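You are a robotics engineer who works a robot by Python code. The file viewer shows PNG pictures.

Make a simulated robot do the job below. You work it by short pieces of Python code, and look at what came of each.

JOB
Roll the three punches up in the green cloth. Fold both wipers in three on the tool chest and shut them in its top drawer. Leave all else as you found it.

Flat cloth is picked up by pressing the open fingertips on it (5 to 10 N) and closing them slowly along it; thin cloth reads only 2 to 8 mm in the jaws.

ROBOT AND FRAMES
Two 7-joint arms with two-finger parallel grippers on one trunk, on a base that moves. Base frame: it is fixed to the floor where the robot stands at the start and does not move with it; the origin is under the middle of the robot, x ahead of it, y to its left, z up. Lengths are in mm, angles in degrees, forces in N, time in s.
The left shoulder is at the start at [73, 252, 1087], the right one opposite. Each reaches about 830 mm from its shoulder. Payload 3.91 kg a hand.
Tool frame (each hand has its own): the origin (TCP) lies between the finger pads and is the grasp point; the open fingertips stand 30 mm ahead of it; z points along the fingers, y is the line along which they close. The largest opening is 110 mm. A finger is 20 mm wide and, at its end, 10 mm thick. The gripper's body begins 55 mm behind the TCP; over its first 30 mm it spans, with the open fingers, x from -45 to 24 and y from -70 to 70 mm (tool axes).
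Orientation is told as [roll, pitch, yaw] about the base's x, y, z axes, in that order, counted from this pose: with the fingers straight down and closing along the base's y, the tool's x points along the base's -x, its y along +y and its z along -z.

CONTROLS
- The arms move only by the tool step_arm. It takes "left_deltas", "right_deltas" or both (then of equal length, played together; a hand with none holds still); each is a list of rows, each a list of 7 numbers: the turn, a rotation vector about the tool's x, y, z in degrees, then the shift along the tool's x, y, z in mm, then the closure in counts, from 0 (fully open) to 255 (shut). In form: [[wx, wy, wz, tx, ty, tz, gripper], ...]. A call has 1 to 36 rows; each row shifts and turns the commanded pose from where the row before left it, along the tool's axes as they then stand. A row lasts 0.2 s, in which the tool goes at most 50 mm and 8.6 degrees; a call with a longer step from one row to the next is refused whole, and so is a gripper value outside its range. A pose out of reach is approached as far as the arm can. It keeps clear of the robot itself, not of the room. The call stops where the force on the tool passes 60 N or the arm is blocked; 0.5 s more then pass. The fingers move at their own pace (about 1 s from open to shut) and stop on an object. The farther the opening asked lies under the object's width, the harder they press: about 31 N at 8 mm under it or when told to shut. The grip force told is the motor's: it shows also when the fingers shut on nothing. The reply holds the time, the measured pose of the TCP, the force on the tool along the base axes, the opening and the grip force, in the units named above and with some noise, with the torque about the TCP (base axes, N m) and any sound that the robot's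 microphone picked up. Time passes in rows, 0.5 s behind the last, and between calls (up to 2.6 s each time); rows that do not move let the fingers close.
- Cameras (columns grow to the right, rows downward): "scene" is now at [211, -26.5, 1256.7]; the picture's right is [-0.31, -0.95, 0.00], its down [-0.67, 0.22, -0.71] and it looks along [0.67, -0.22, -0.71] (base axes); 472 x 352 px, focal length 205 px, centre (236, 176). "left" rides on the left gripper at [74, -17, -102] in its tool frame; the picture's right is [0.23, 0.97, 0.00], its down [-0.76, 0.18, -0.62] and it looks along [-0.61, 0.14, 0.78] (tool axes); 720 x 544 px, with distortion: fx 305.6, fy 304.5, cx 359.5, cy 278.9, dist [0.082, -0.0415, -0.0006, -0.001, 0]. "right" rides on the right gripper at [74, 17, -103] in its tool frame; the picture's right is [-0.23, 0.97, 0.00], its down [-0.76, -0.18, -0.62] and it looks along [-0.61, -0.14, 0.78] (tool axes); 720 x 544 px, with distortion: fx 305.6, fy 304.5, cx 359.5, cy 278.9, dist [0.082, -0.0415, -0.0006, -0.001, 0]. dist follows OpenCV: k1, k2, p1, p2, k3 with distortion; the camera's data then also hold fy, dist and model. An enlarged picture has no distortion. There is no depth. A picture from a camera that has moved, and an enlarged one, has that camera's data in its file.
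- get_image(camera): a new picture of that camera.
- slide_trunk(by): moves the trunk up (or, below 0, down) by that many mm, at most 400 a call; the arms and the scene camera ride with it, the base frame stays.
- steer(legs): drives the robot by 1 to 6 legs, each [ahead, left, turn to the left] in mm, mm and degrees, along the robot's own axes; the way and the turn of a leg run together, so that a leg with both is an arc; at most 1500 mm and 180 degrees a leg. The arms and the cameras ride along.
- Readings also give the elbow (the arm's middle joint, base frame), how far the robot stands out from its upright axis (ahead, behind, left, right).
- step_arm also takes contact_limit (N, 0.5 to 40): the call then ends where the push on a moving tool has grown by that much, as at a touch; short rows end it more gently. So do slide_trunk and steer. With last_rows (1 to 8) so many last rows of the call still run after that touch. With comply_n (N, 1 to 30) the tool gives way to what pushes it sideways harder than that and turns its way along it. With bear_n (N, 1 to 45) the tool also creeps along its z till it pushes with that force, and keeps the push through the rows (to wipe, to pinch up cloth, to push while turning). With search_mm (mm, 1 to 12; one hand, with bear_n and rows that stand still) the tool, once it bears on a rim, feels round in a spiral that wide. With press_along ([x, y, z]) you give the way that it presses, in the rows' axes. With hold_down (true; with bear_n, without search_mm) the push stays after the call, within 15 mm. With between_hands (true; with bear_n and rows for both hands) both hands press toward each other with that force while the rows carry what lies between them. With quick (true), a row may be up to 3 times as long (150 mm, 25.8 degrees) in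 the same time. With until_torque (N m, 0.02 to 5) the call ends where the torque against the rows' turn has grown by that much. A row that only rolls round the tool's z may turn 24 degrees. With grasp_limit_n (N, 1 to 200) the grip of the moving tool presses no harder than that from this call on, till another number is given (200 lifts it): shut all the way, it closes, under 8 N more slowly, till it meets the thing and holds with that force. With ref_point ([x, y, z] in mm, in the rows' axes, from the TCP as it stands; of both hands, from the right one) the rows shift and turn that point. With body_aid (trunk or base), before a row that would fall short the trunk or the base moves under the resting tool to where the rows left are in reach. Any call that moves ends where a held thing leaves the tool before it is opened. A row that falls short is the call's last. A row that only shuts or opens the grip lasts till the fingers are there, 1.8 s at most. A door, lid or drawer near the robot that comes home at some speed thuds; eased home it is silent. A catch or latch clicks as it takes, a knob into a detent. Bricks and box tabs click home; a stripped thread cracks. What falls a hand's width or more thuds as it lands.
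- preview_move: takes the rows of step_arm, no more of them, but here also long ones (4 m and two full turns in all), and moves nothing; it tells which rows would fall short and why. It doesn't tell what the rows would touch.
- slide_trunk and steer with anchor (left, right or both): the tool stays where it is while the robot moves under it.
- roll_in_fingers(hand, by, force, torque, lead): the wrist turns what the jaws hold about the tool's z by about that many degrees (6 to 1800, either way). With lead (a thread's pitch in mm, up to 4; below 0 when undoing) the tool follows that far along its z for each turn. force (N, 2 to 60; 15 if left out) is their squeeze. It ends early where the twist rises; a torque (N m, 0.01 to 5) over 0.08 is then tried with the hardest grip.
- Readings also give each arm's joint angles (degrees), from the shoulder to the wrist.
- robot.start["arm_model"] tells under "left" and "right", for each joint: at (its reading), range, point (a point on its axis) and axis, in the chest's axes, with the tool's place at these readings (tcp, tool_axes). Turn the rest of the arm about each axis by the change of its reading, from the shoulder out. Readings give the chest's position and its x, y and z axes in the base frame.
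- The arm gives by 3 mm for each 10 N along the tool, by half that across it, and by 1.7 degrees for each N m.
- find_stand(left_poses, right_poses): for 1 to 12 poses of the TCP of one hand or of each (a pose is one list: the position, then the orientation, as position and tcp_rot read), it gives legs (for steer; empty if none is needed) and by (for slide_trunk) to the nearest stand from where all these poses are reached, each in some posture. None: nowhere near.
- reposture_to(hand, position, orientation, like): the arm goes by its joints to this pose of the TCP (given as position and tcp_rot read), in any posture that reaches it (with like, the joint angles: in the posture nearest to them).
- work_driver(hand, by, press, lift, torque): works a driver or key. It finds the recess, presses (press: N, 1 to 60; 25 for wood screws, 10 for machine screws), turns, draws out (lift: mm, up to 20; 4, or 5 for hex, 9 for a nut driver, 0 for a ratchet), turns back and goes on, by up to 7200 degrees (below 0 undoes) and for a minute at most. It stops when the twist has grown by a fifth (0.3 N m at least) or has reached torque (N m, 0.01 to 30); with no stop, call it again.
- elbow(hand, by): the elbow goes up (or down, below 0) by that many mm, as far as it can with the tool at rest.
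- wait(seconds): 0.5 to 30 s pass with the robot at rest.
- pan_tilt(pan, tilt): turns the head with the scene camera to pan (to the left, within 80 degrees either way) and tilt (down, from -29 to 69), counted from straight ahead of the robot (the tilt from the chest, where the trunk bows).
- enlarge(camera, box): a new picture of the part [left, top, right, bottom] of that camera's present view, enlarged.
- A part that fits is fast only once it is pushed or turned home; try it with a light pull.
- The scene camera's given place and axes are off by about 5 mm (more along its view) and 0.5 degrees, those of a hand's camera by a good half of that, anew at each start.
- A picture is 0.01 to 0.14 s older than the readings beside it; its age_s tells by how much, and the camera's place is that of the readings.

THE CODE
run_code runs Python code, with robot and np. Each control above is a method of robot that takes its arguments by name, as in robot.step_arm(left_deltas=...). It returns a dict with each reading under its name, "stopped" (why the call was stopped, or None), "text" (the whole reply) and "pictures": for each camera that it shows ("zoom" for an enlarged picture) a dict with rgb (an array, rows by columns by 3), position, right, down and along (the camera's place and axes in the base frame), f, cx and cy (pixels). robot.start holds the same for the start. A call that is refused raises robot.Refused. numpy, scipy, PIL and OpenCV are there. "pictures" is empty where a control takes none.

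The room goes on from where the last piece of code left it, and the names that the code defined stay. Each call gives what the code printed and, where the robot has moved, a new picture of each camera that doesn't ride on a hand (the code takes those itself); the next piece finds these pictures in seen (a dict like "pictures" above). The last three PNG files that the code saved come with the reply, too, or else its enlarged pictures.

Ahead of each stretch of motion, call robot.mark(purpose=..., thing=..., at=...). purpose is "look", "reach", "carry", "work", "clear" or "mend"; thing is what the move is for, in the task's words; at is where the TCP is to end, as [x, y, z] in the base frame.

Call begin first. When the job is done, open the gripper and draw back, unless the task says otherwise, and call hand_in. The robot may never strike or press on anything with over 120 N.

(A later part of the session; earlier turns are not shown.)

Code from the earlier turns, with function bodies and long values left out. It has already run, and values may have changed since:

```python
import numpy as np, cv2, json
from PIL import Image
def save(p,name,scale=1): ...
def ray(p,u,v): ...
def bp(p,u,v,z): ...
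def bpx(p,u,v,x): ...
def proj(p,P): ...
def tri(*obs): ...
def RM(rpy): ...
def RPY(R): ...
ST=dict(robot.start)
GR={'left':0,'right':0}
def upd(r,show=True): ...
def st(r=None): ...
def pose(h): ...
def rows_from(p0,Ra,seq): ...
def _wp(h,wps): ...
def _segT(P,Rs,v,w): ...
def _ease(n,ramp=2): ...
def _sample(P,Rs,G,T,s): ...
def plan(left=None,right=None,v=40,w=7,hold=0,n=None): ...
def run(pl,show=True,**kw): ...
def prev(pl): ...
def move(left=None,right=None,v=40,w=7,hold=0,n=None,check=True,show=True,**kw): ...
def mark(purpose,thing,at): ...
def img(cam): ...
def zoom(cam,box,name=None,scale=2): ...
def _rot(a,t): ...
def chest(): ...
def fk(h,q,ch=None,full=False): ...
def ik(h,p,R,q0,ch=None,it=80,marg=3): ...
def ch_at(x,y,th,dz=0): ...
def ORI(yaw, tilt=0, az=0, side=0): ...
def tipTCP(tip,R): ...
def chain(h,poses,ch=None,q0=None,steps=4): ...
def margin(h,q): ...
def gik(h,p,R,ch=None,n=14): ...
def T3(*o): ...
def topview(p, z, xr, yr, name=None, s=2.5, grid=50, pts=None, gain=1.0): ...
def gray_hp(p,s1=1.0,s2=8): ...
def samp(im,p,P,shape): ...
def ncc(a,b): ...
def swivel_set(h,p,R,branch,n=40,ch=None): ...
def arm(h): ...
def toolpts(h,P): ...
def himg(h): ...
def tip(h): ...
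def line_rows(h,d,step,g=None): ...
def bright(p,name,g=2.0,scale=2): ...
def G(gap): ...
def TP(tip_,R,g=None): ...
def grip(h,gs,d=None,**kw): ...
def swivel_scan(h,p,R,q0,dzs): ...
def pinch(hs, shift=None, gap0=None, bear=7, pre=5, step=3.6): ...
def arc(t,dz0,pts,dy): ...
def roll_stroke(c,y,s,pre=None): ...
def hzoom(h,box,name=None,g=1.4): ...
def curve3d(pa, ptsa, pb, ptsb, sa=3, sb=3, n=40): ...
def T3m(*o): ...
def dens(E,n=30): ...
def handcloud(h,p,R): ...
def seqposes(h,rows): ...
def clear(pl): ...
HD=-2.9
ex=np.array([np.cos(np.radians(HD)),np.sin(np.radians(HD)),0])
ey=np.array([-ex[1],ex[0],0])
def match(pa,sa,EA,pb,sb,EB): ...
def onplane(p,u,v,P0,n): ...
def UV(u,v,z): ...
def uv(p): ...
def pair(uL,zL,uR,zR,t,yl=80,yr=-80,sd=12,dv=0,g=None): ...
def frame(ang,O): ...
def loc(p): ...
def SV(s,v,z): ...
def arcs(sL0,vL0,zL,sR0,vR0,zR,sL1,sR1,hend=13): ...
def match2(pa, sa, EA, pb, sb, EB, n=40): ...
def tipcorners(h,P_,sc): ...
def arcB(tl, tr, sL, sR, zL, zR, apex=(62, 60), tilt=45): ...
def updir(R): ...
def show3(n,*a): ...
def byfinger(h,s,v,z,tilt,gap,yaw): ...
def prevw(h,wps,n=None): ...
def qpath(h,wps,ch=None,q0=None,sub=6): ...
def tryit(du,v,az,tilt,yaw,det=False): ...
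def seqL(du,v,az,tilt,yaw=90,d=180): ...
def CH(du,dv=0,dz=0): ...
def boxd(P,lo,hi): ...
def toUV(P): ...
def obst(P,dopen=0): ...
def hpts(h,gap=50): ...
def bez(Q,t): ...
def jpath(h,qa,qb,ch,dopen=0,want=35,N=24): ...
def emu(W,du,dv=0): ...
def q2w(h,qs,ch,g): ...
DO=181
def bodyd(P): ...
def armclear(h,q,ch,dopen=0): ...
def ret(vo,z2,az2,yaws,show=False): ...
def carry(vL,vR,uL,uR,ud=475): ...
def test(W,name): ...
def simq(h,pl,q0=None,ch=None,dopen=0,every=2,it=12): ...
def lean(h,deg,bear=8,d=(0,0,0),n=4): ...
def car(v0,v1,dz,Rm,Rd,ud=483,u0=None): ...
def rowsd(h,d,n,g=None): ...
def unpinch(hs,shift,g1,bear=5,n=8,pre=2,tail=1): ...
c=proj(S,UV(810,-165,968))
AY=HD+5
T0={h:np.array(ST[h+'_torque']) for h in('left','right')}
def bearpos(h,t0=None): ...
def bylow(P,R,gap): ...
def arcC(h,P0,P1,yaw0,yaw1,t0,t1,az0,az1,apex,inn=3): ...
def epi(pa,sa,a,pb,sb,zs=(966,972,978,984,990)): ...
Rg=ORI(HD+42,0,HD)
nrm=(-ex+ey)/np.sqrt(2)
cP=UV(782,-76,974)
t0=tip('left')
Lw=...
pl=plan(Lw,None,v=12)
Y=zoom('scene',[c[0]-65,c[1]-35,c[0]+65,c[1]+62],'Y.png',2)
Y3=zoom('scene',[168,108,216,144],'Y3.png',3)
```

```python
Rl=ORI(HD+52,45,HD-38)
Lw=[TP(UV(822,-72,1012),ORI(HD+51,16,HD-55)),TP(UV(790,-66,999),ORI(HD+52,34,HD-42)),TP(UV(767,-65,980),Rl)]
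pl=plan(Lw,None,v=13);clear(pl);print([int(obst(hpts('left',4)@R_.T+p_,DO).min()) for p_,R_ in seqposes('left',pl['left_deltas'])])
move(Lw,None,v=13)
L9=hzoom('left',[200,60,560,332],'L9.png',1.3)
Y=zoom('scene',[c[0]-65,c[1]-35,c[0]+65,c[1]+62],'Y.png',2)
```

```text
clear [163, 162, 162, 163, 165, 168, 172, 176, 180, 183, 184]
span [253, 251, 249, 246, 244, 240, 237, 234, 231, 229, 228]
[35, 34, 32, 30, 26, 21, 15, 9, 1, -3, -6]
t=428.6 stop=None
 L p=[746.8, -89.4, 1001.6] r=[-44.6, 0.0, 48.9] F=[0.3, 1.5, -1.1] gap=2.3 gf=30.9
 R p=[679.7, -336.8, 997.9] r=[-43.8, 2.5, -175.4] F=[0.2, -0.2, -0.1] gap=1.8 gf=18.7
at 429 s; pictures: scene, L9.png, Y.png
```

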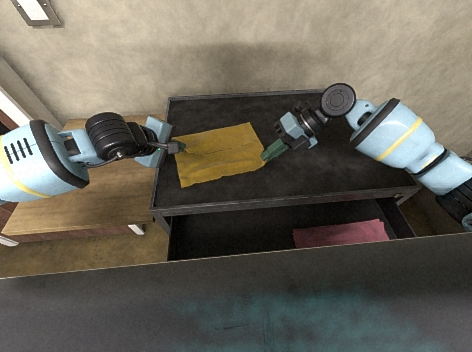

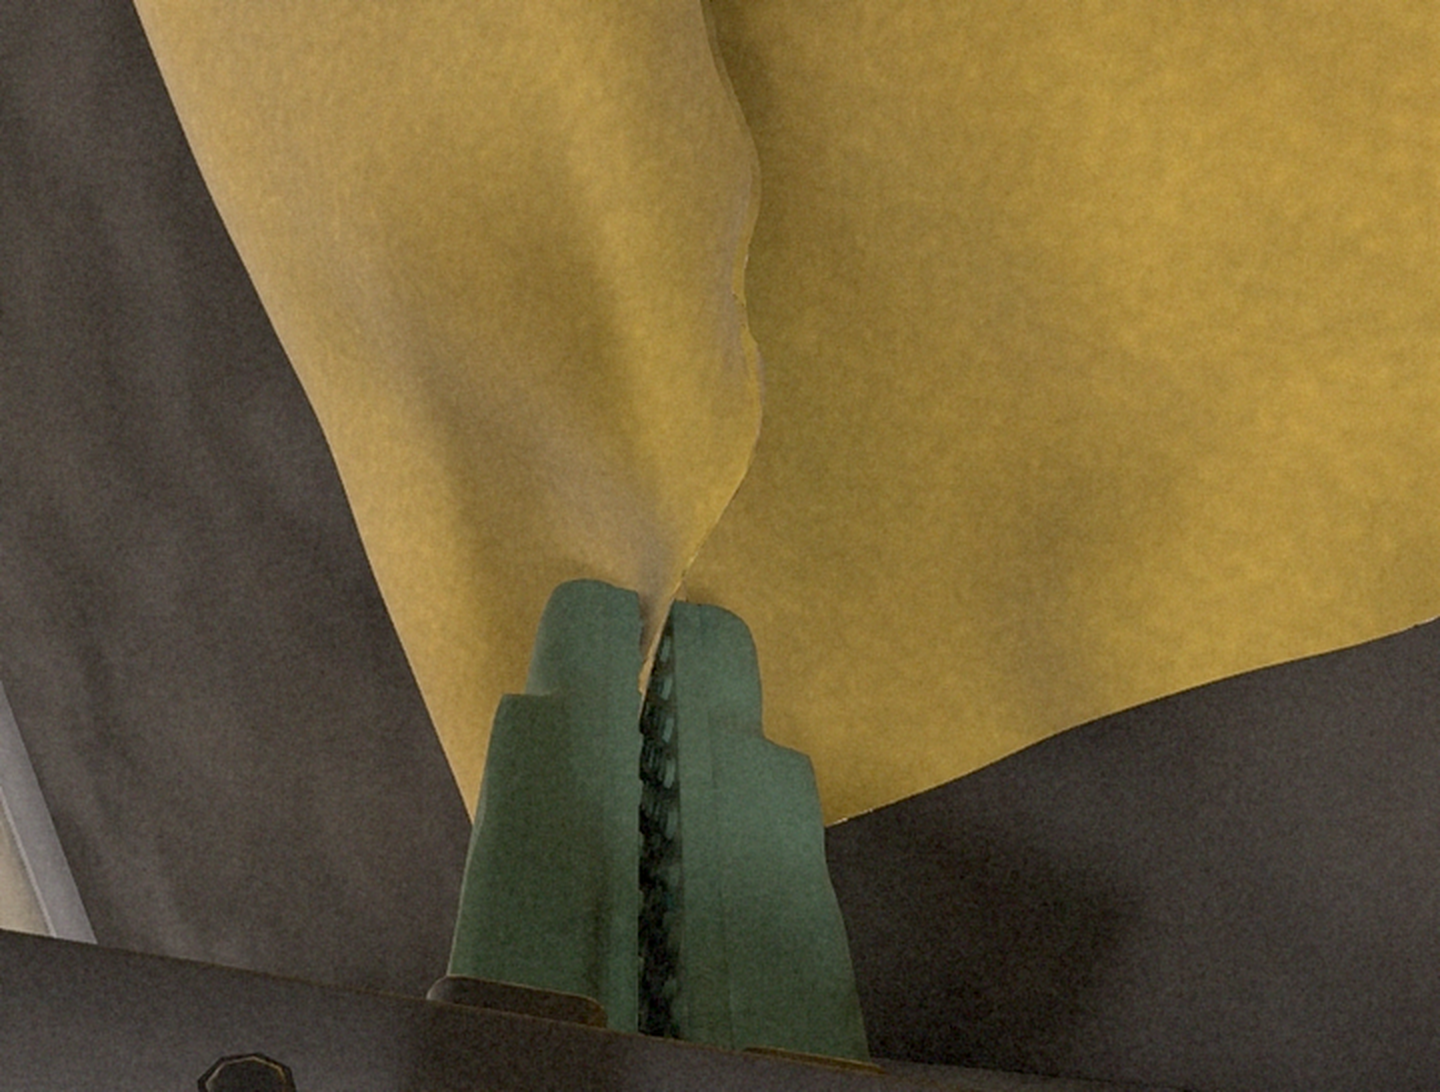

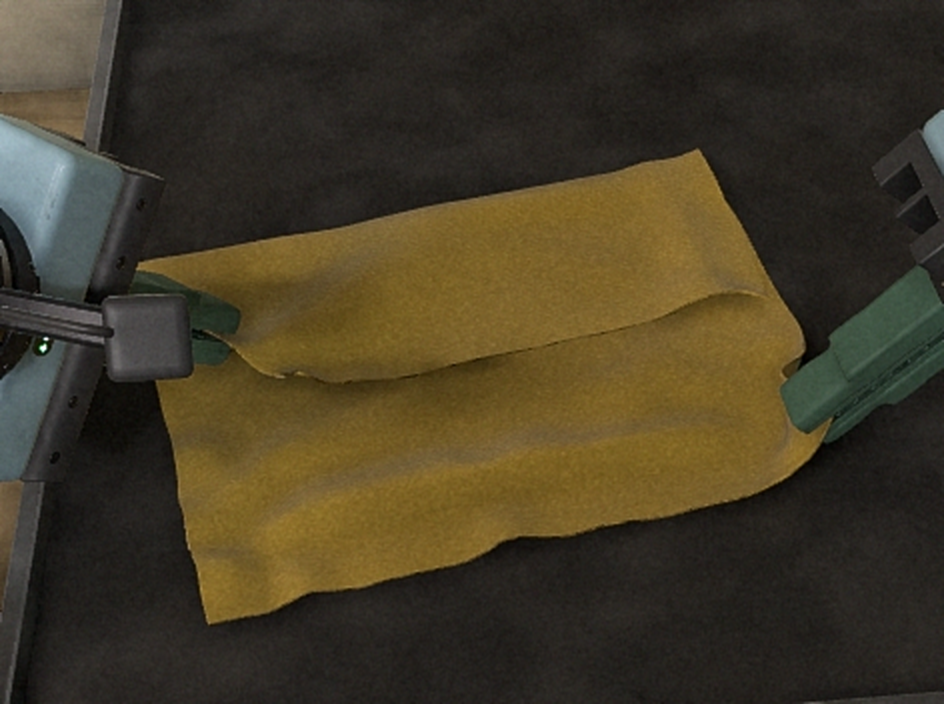

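```python
def CF(P,Oc,az):
    a=np.radians(az);d=uv(P)[:2]-Oc;return np.round([d@[np.cos(a),np.sin(a)],d@[-np.sin(a),np.cos(a)]],0)
Oc=uv(bp(Y,208/2,624/2,966))[:2];print(Oc)
for n,(a,b),z in [('side1',(158,385),966),('hem mid',(430,573),966),('hem R',(750,494),966),('F right',(698,150),968),('F mid',(440,205),969),('F l',(320,230),970),('F left',(140,260),972),('E right',(765,296),968),('E mid',(560,343),968),('E l',(350,382),970),('E ll',(270,375),977)]:
    P=bp(Y,a/2,b/2,z);print(n,uv(P),CF(P,Oc,9.7))
print('tip',CF(tip('left')-[4,-5,0],Oc,9.7))
```

```text
[630.9 -62.5]
side1 [747.9 -35.3 966. ] [120.   7.]
hem mid [ 645.8 -141.7  966. ] [  1. -81.]
hem R [ 671.2 -263.5  966. ] [   6. -205.]
F right [ 868.8 -269.3  968. ] [ 200. -244.]
F mid [ 841.2 -151.1  969. ] [ 192. -123.]
F l [828.8 -98.9 970. ] [189. -69.]
F left [814.9 -23.7 972. ] [188.   7.]
E right [ 773.2 -285.1  968. ] [ 103. -243.]
E mid [ 754.2 -197.5  968. ] [  99. -154.]
E l [ 738.8 -112.5  970. ] [ 98. -67.]
E ll [738.9 -82.2 977. ] [103. -38.]
tip [130. -19.]
at 429 s; pictures: none, as the robot has not moved
```

```python
AC=HD+9.7
tL=tip('left');pL,RL=pose('left');uL=updir(RL);hd=RL[:,2].copy();hd[2]=0;hd/=np.linalg.norm(hd)
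RLp=ORI(AC,0,AC,0.5)
Lw=[TP(tL+uL*6-hd*1,RL,G(15)),TP(tL+uL*6-hd*22+[0,0,1],RL,G(16)),TP(tL+uL*6-hd*42+[0,0,16],RL,G(20)),TP(UV(680,-70,1008),ORI(HD+28,20,HD-45),G(30)),TP(UV(650,-90,997),RLp,G(35))]
pl=plan(Lw,None,v=16,w=8);print(prev(pl));clear(pl);print([int(obst(hpts('left',18)@R_.T+p_,DO).min()) for p_,R_ in seqposes('left',pl['left_deltas'])])
pl['left_deltas']=[[0,0,0,0,0,-0.1,float(G(13))]]*2+[r_[:6]+[min(r_[6],float(G(13)))] for r_ in pl['left_deltas']]
mark('mend','yellow wiper',Lw[-1][0])
run(pl)
T0['left']=np.array(ST['left_torque'])
L8=hzoom('left',[200,60,560,332],'L8.png',1.2)
Y=zoom('scene',[c[0]-65,c[1]-35,c[0]+65,c[1]+62],'Y.png',2)
```

```text
every row is in reach
clear [182, 188, 201, 212, 212, 206, 196, 181, 167, 155, 143, 136, 132]
span [228, 230, 238, 245, 242, 235, 226, 217, 212, 206, 202, 199, 197]
[-6, -6, -4, 7, 12, 17, 20, 23, 24, 25, 24, 23, 21]
t=432.4 stop=None
 L p=[645.4, -122.5, 1027.7] r=[0.4, 0.2, 6.8] F=[-0.1, 0.3, 0.0] gap=33.0 gf=0.0
 R p=[679.7, -336.7, 998.0] r=[-43.8, 2.5, -175.4] F=[0.3, -0.2, -0.2] gap=1.8 gf=17.9
at 432 s; pictures: scene, L8.png, Y.png
```

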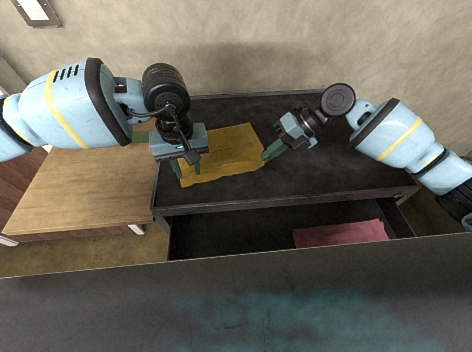

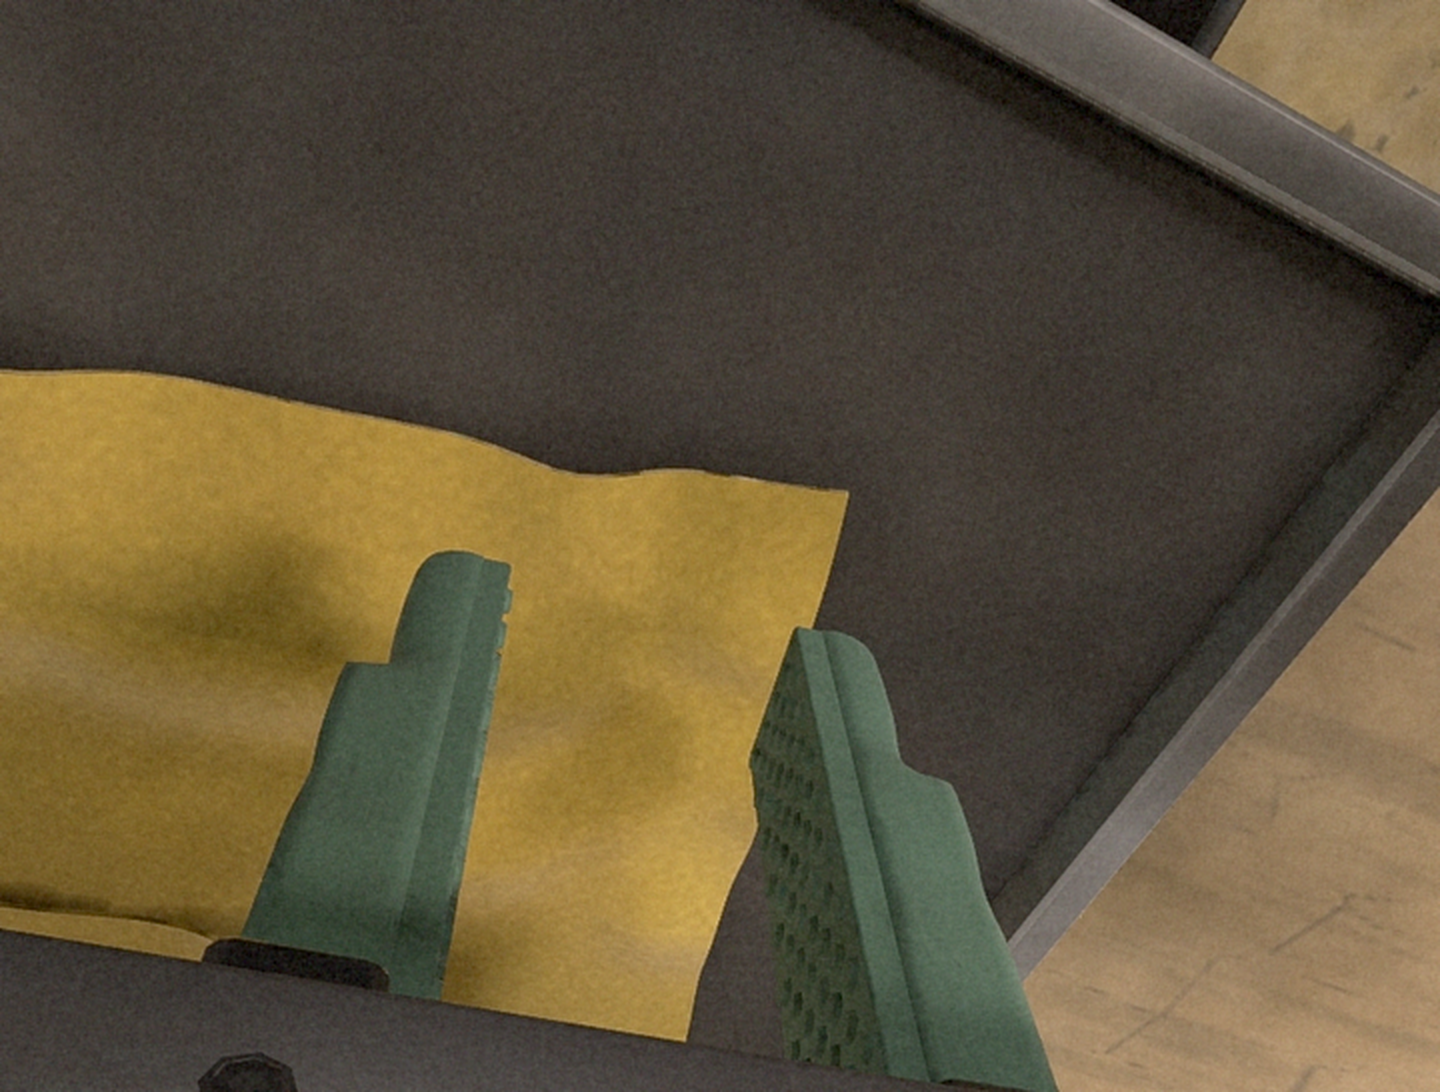

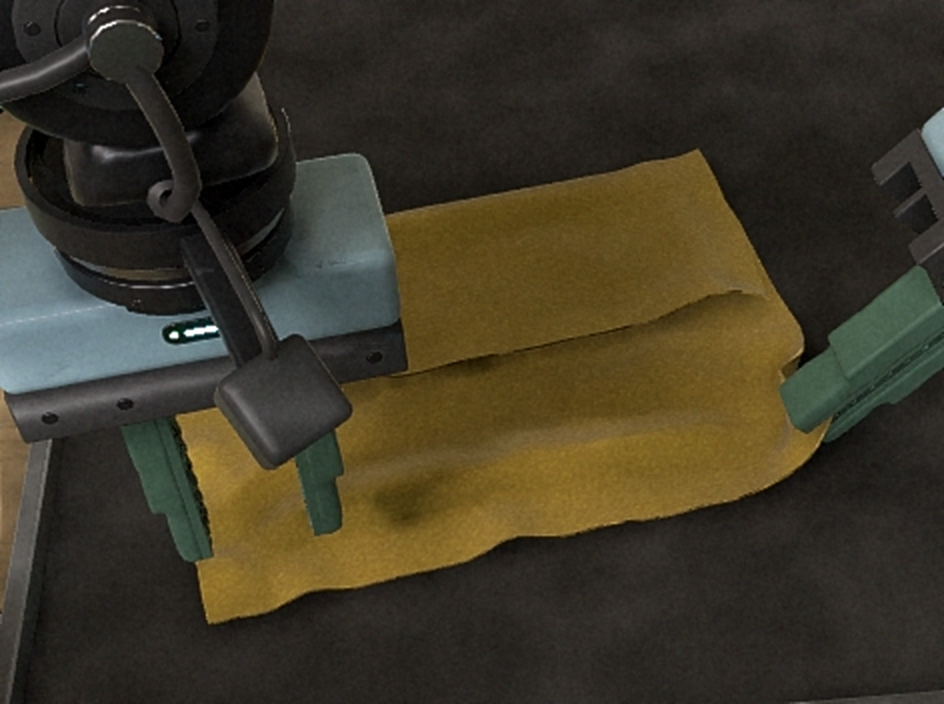

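```python
R7=himg('right');print(proj(R7,UV(750,-50,968)))
R8=hzoom('right',[30,0,250,166],'R8.png',1.4)
for n,(u,v) in [('corner',(849,491)),('side',(815,625)),('hem20',(680,469)),('hem40',(450,432))]:
    print('L',n,uv(bp(L8,u/2,v/2,966)))
```

```text
[139.42  71.08]
L corner [630.6 -66.5 966. ]
L side [650.2 -61.4 966. ]
L hem20 [636.7 -88.9 966. ]
L hem40 [ 643.9 -118.7  966. ]
at 432 s; pictures: R8.png
```

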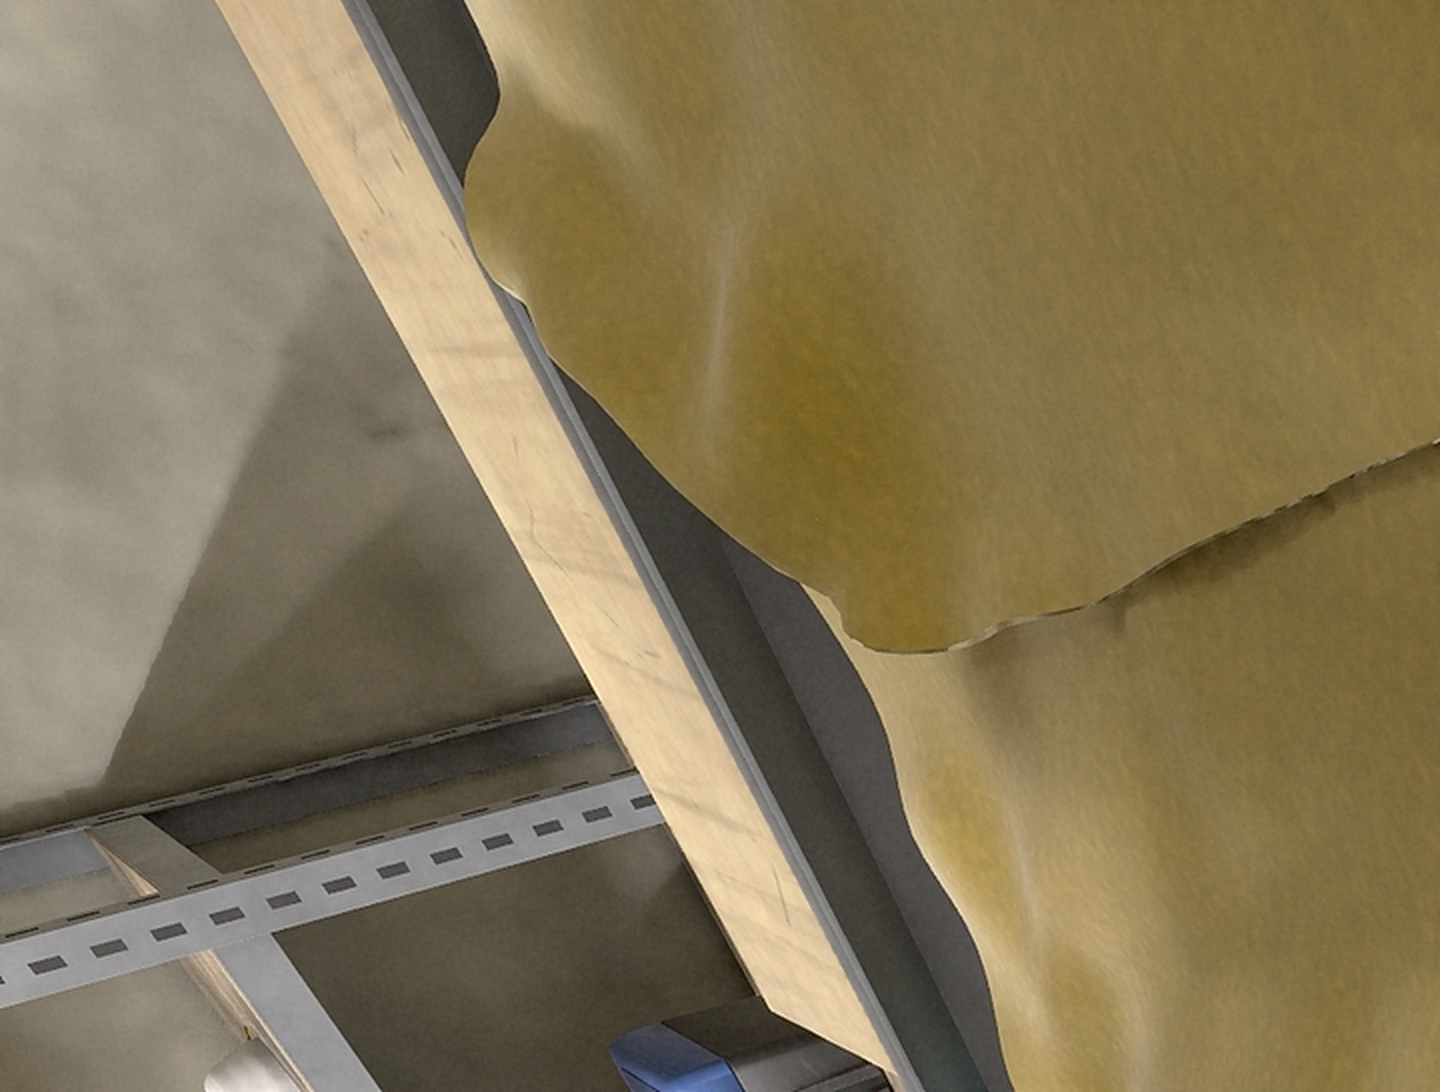

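```python
RLp=ORI(HD+12,0,HD+12,0.5);eyC=RLp[:,1].copy();eyC[2]=0
move([TP(UV(648.5,-89,968),RLp,G(35))],None,v=12,show=False)
pinch(['left'],shift={'left':-15.5*eyC},pre=4,bear=8,step=3.2)
print(uv(tip('left')),uv(tip('right')))
L8=hzoom('left',[240,90,520,301],'L8.png',1.2)
```

```text
t=437.0 stop=None
 L p=[645.7, -137.3, 995.4] r=[0.1, -0.5, 9.4] F=[-0.9, 1.9, 7.1] gap=2.3 gf=31.0
 R p=[679.4, -336.6, 997.9] r=[-43.8, 2.5, -175.4] F=[0.1, -0.1, -0.3] gap=1.8 gf=17.8
[ 652.1 -104.3  965.4] [ 693.8 -281.1  976.3]
at 437 s; pictures: scene, L8.png
```

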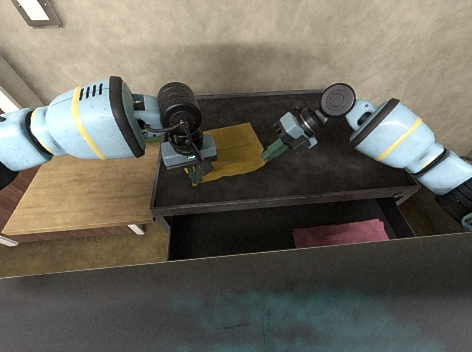

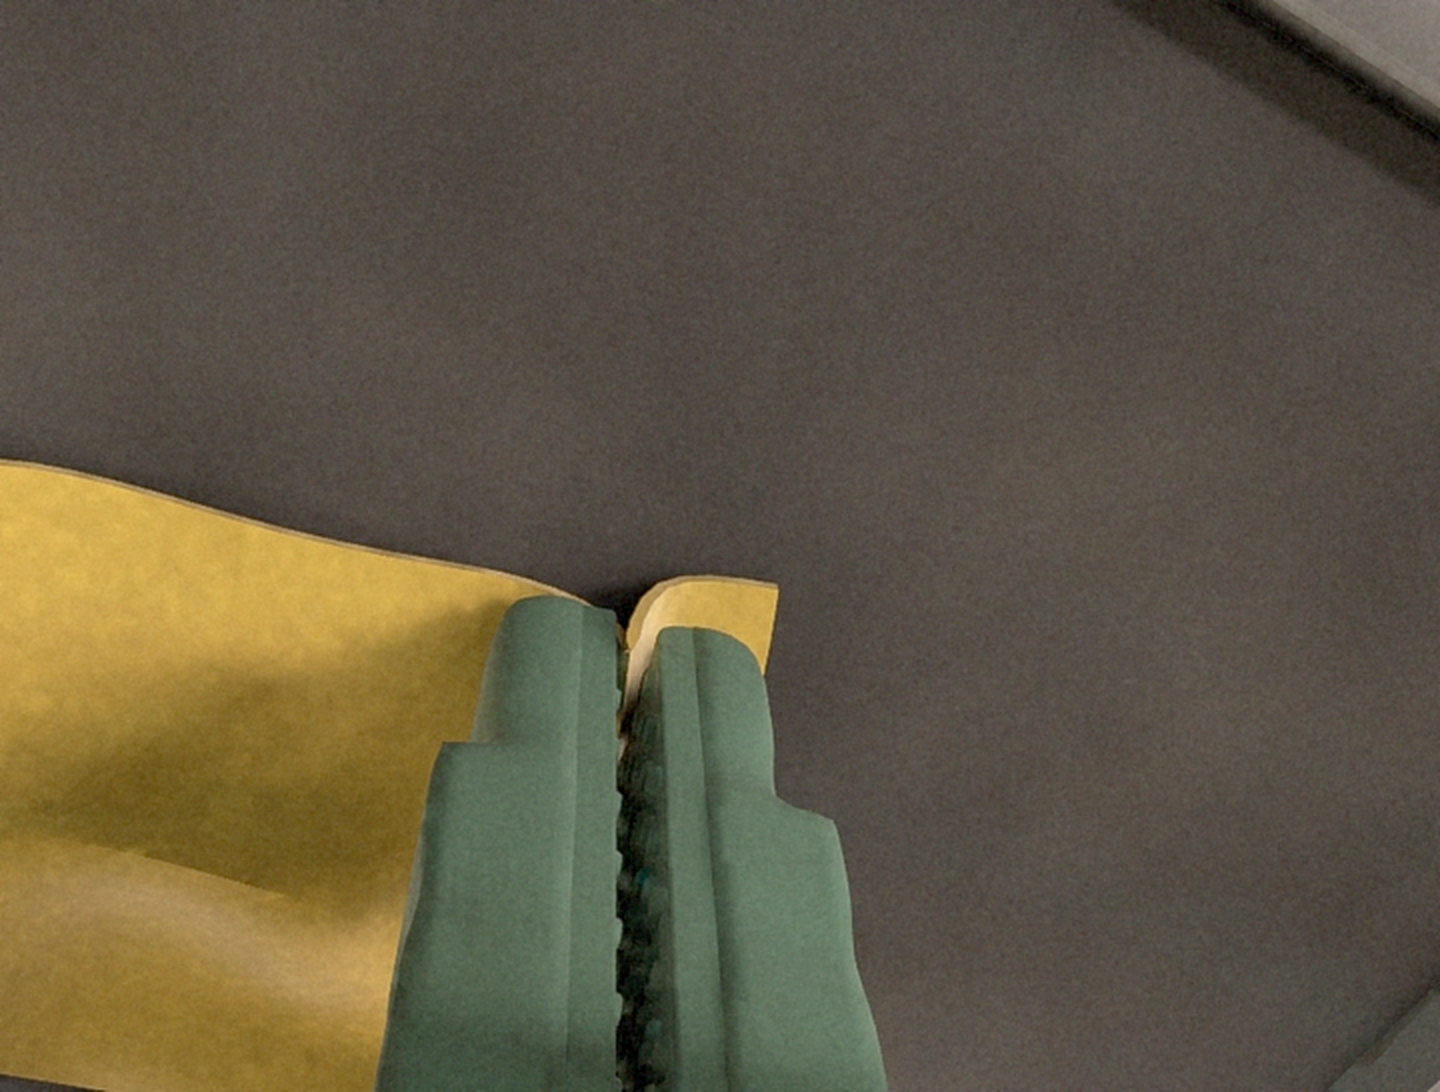

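```python
Lw=arcC('left',tip('left'),UV(806.5,-80,989),HD+12,AC+178,0,45,AC-90,AC-90,55,inn=3)
Rw=arcC('right',tip('right'),UV(836,-261,979),AY+184,AC-6,44,45,AY+90,AC+79,48,inn=2)
pl=plan(Lw,Rw,v=14,w=7.5);clear(pl);print(prev(pl))
for h in('left','right'): print([int(obst(hpts(h,4)@R_.T+p_,DO).min()) for p_,R_ in seqposes(h,pl[h+'_deltas'])])
mark('work','yellow wiper',Lw[-1][0])
move(Lw,Rw,v=14,w=7.5)
print(uv(tip('left')),uv(tip('right')))
L8=hzoom('left',[160,60,620,407],'L8.png',1.2)
R8=hzoom('right',[120,60,580,407],'R8.png',1.2)
Y=zoom('scene',[c[0]-60,c[1]-45,c[0]+60,c[1]+45],'Y.png',2)
```

```text
clear [120, 124, 127, 131, 136, 142, 149, 149, 150, 152, 154, 157, 159, 162, 161, 159, 157, 156, 155, 155, 154, 155, 155, 157, 158, 161, 161, 161]
span [181, 180, 180, 179, 178, 178, 178, 178, 177, 177, 177, 177, 178, 178, 178, 178, 178, 179, 179, 179, 180, 180, 180, 181, 182, 183, 183, 184]
every row is in reach
[-5, 1, 8, 13, 18, 22, 26, 30, 33, 36, 40, 43, 46, 49, 50, 48, 47, 45, 44, 42, 40, 36, 33, 28, 22, 13, 6, 2]
[-6, 0, 6, 11, 15, 19, 23, 26, 29, 32, 34, 37, 39, 41, 43, 41, 39, 37, 34, 32, 29, 25, 21, 16, 10, 1, -4, -7]
t=443.1 stop=None
 L p=[799.4, -100.6, 1006.5] r=[44.6, 1.0, -174.7] F=[-0.4, 0.7, 0.1] gap=2.6 gf=31.8
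 R p=[820.4, -324.3, 1000.4] r=[45.1, -3.5, -0.8] F=[0.0, 0.1, 0.0] gap=1.8 gf=18.3
[806.8 -80.8 985.1] [ 836.3 -261.1  979.3]
at 443 s; pictures: scene, L8.png, R8.png, Y.png
```

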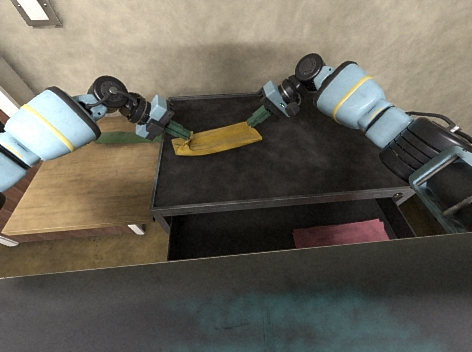

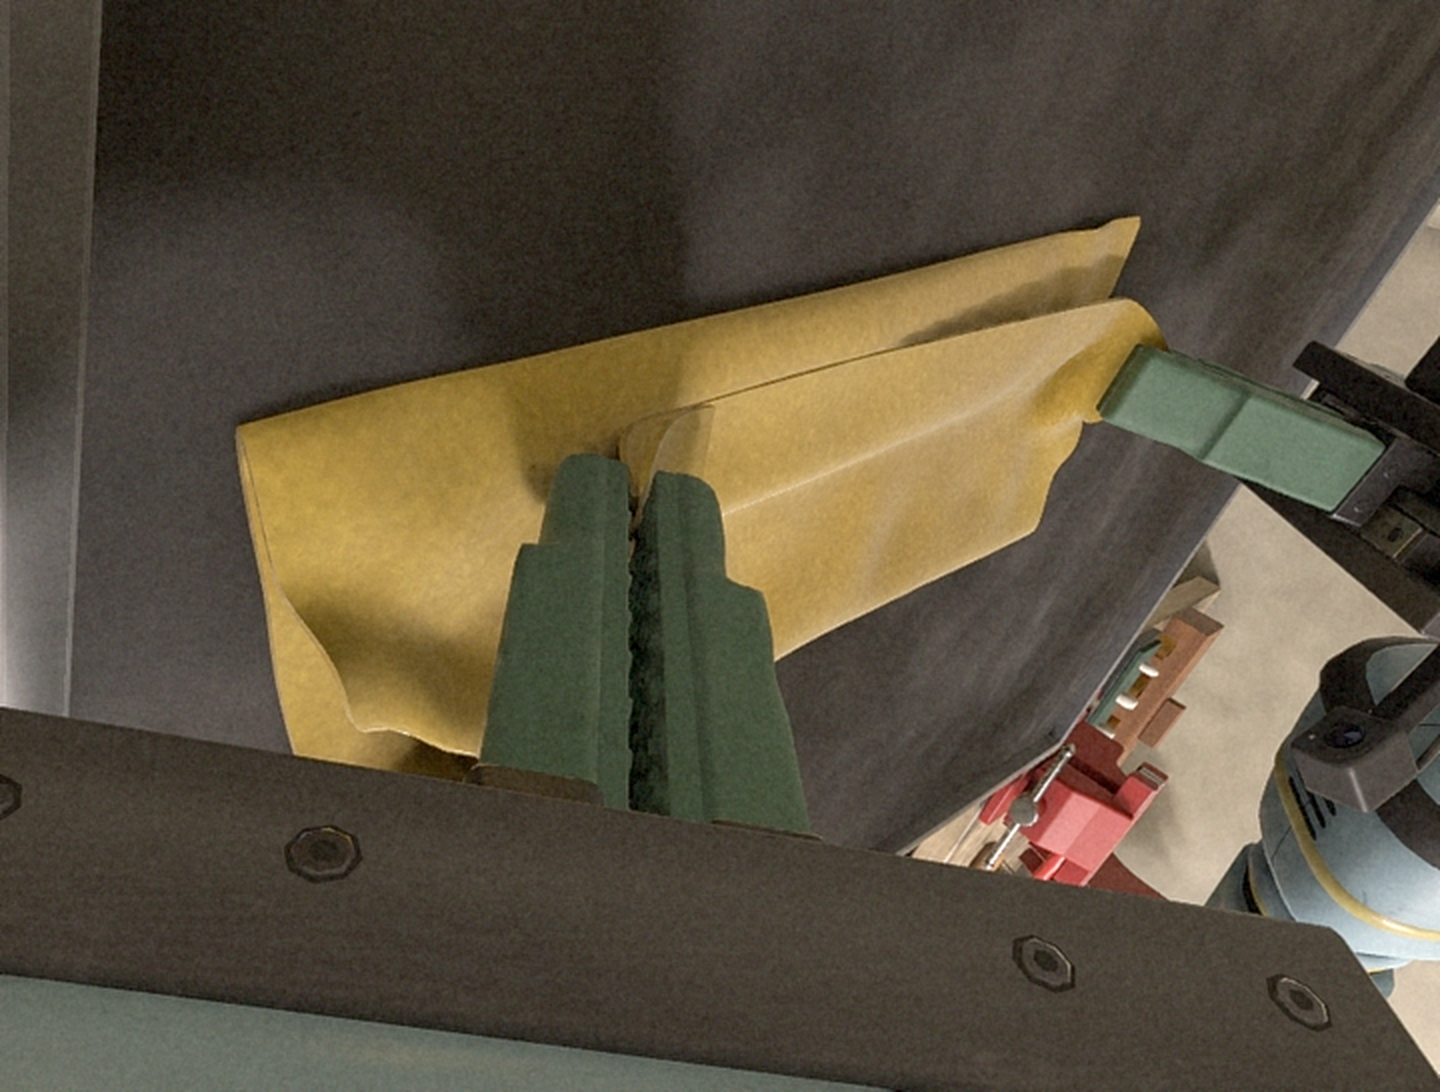

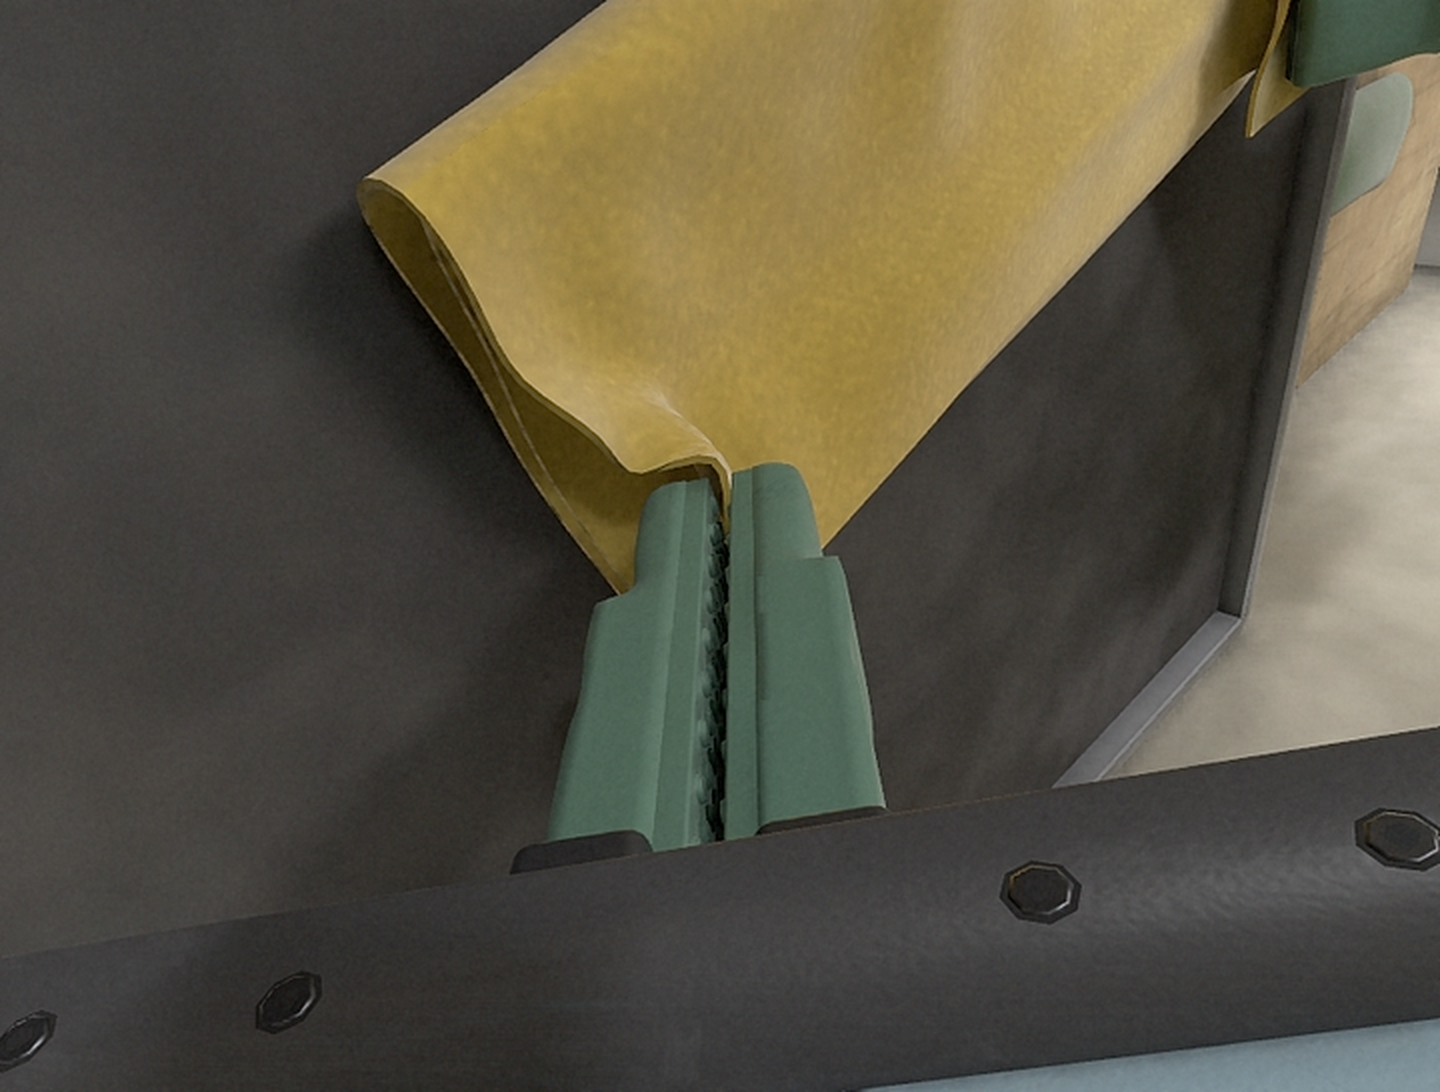

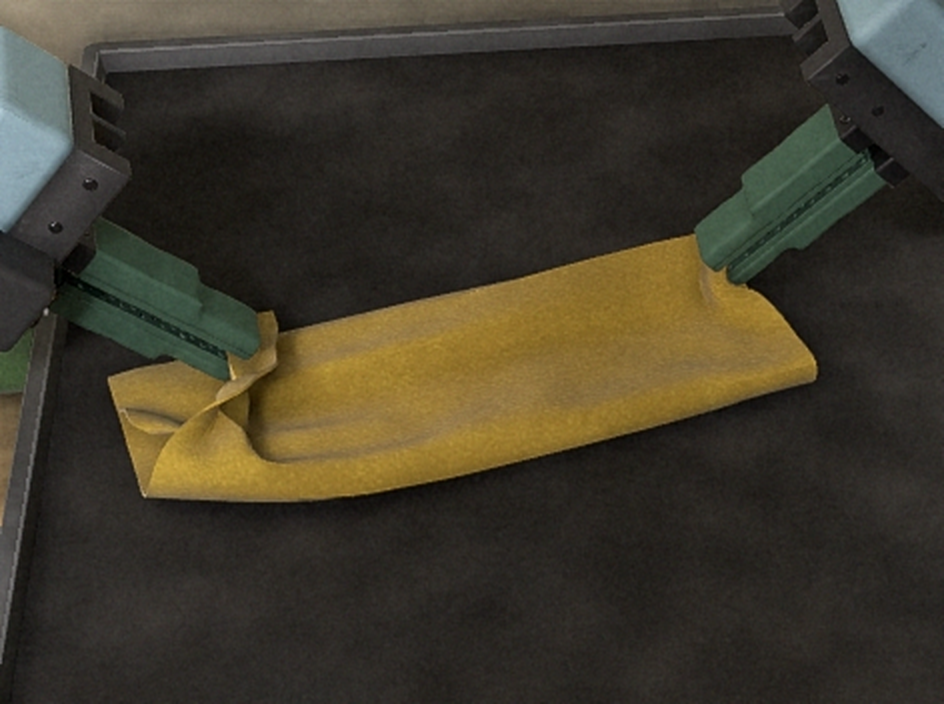

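```python
for n,(a,b),z in [('N left',(146,496),974),('N l',(300,502),970),('N mid',(540,455),970),('N right',(816,380),969),('F left',(108,378),969),('F l',(300,328),969)]:
    P=bp(Y,a/2,b/2,z);print(n,uv(P),CF(P,Oc,9.7))
for n,(a,b),z in [('F left',(238,428),968),('F l',(560,360),969),('F mid',(800,295),969),('F right',(1140,217),968),('hem l',(720,403),971),('hem mid',(900,345),971)]:
    P=bp(L8,a/2,b/2,z)-[3,-4.5,0];print('L',n,uv(P),CF(P,Oc,9.7))
```

```text
N left [738.6 -42.4 974. ] [110.   2.]
N l [734.1 -97.7 970. ] [ 96. -52.]
N mid [ 749.5 -187.1  970. ] [  96. -143.]
N right [ 780.6 -297.4  969. ] [ 108. -257.]
F left [807.2 -21.1 969. ] [181.  11.]
F l [829.1 -95.5 969. ] [190. -66.]
L F left [813.7 -21.4 968. ] [187.  10.]
L F l [824.3 -69.4 969. ] [189. -39.]
L F mid [ 838.8 -125.   969. ] [194. -97.]
L F right [ 873.8 -278.6  968. ] [ 203. -254.]
L hem l [ 819.1 -110.   971. ] [178. -79.]
L hem mid [ 832.8 -167.2  971. ] [ 181. -137.]
at 443 s; pictures: none, as the robot has not moved
```

```python
a=np.radians(AC);es=np.array([np.cos(a),np.sin(a),0]);ew=np.array([-es[1],es[0],0])
tL=tip('left');pL,RL=pose('left');uL=updir(RL);base=tL.copy();base[2]=0
def byf(ds,dw,z,tilt,gap):
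    R=ORI(AC+180,tilt,AC-90);y=R[:,1];inn=y if y@ew<0 else -y
    return TP(base+ds*es+dw*ew+[0,0,z]-inn*gap/2,R,G(gap))
Lw=[TP(tL+uL*8+ew*2,RL,G(19)),TP(tL+uL*16.5+ew*4,RL,G(36))]
move(Lw,None,v=6)
L8=hzoom('left',[160,60,620,407],'L8.png',1.2)
Y=zoom('scene',[c[0]-60,c[1]-45,c[0]+60,c[1]+45],'Y.png',2)
Lw=[byf(-1,-32,1001,27,48),byf(-2,-36,985,9,56),byf(-2,-28,975,2,54),byf(-1,0,974,0,40),byf(0,24,973.5,0,24),byf(0,42,974,0,13),byf(-2,44,992,0,13)]
pl=plan(Lw,None,v=9,w=6);clear(pl);print(prev(pl))
print([np.round(uv(p_+R_@np.array([0,-((255-r_[6])/255*110/2+12),30]))).tolist() for (p_,R_),r_ in zip(seqposes('left',pl['left_deltas']),pl['left_deltas'])])
```

```text
t=444.5 stop=None
 L p=[799.7, -108.4, 1018.0] r=[44.6, 1.0, -174.7] F=[-0.2, 1.0, -0.1] gap=35.1 gf=0.2
 R p=[820.6, -324.2, 1000.5] r=[45.1, -3.5, -0.7] F=[0.2, 0.1, -0.2] gap=1.8 gf=18.2
clear [152, 151, 148, 147, 145, 134, 127, 123, 126, 134, 142, 150, 158, 165, 169, 170, 170]
span [175, 174, 173, 172, 172, 172, 174, 179, 186, 196, 206, 215, 224, 231, 233, 233, 233]
every row is in reach
[[805.0, -67.0, 975.0], [804.0, -66.0, 975.0], [803.0, -63.0, 974.0], [802.0, -60.0, 974.0], [802.0, -58.0, 974.0], [801.0, -55.0, 974.0], [800.0, -52.0, 974.0], [799.0, -46.0, 972.0], [798.0, -41.0, 973.0], [798.0, -35.0, 974.0], [797.0, -28.0, 974.0], [797.0, -24.0, 974.0], [796.0, -19.0, 974.0], [796.0, -15.0, 974.0], [794.0, -14.0, 980.0], [794.0, -13.0, 988.0], [793.0, -13.0, 992.0]]
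at 445 s; pictures: scene, L8.png, Y.png
```

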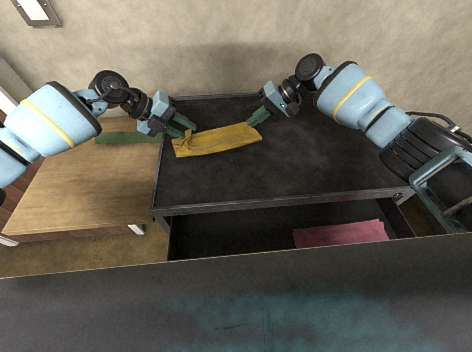

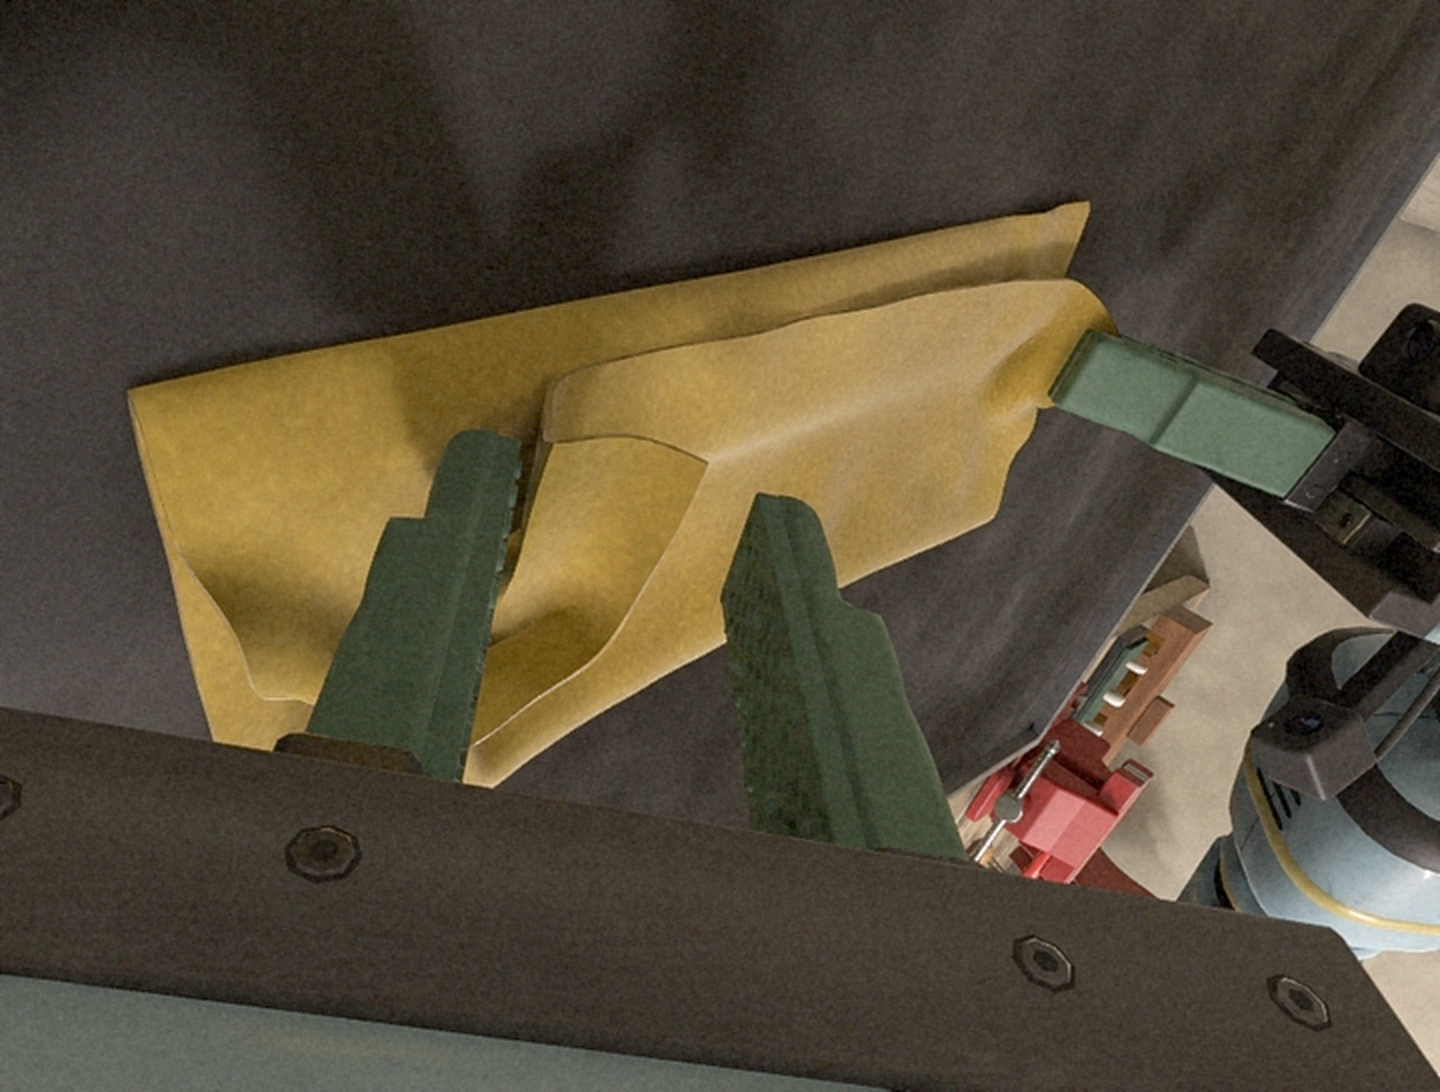

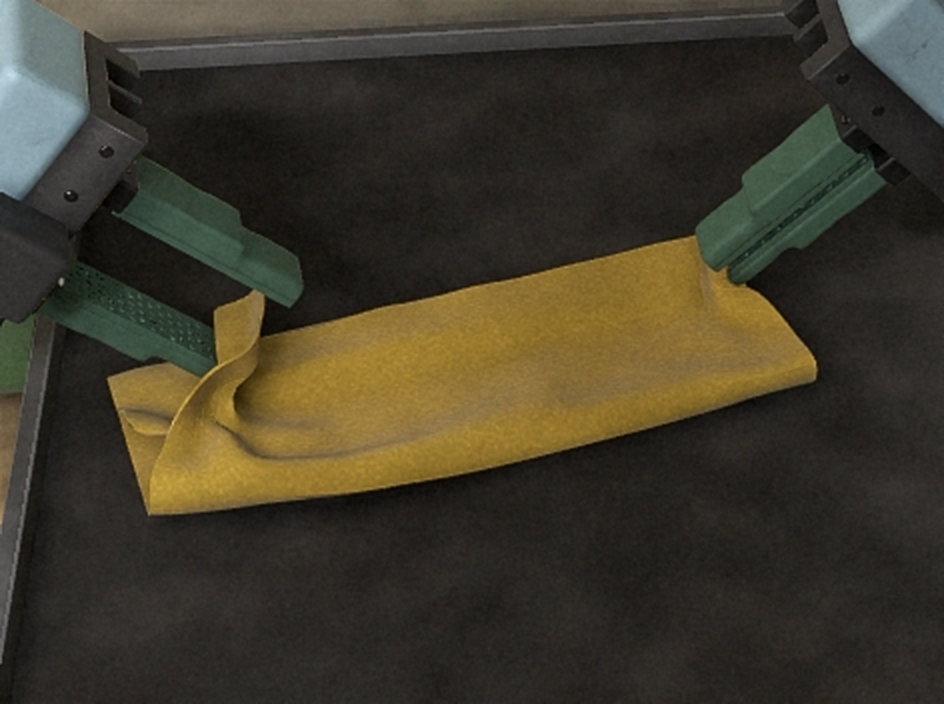

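```python
print(len(Lw))
for w in Lw: print(np.round(uv(w[0]),1), w[2:] )
print(uv(tip('left')), uv(tip('right')), GR)
```

```text
7
[ 805.3  -78.  1016.8] (145,)
[ 805.5  -84.8 1010.3] (127,)
[ 804.9  -81.1 1004. ] (131,)
[ 802.5  -61.3 1004. ] (164,)
[ 800.8  -45.3 1003.5] (201,)
[ 798.7  -33.  1004. ] (226,)
[ 796.4  -31.4 1022. ] (226,)
[807.5 -88.6 996.6] [ 836.4 -261.   979.4] {'left': 173.0, 'right': 255.0}
at 445 s; pictures: none, as the robot has not moved
```

```python
zoom('scene',[c[0]-60,c[1]-45,c[0]+60,c[1]+45],'Y.png',2)
pL=himg('left');bright(pL,'L.png',1.3)
pR=himg('right');bright(pR,'R.png',1.3)
```

```text
at 445 s; pictures: Y.png, L.png, R.png
```

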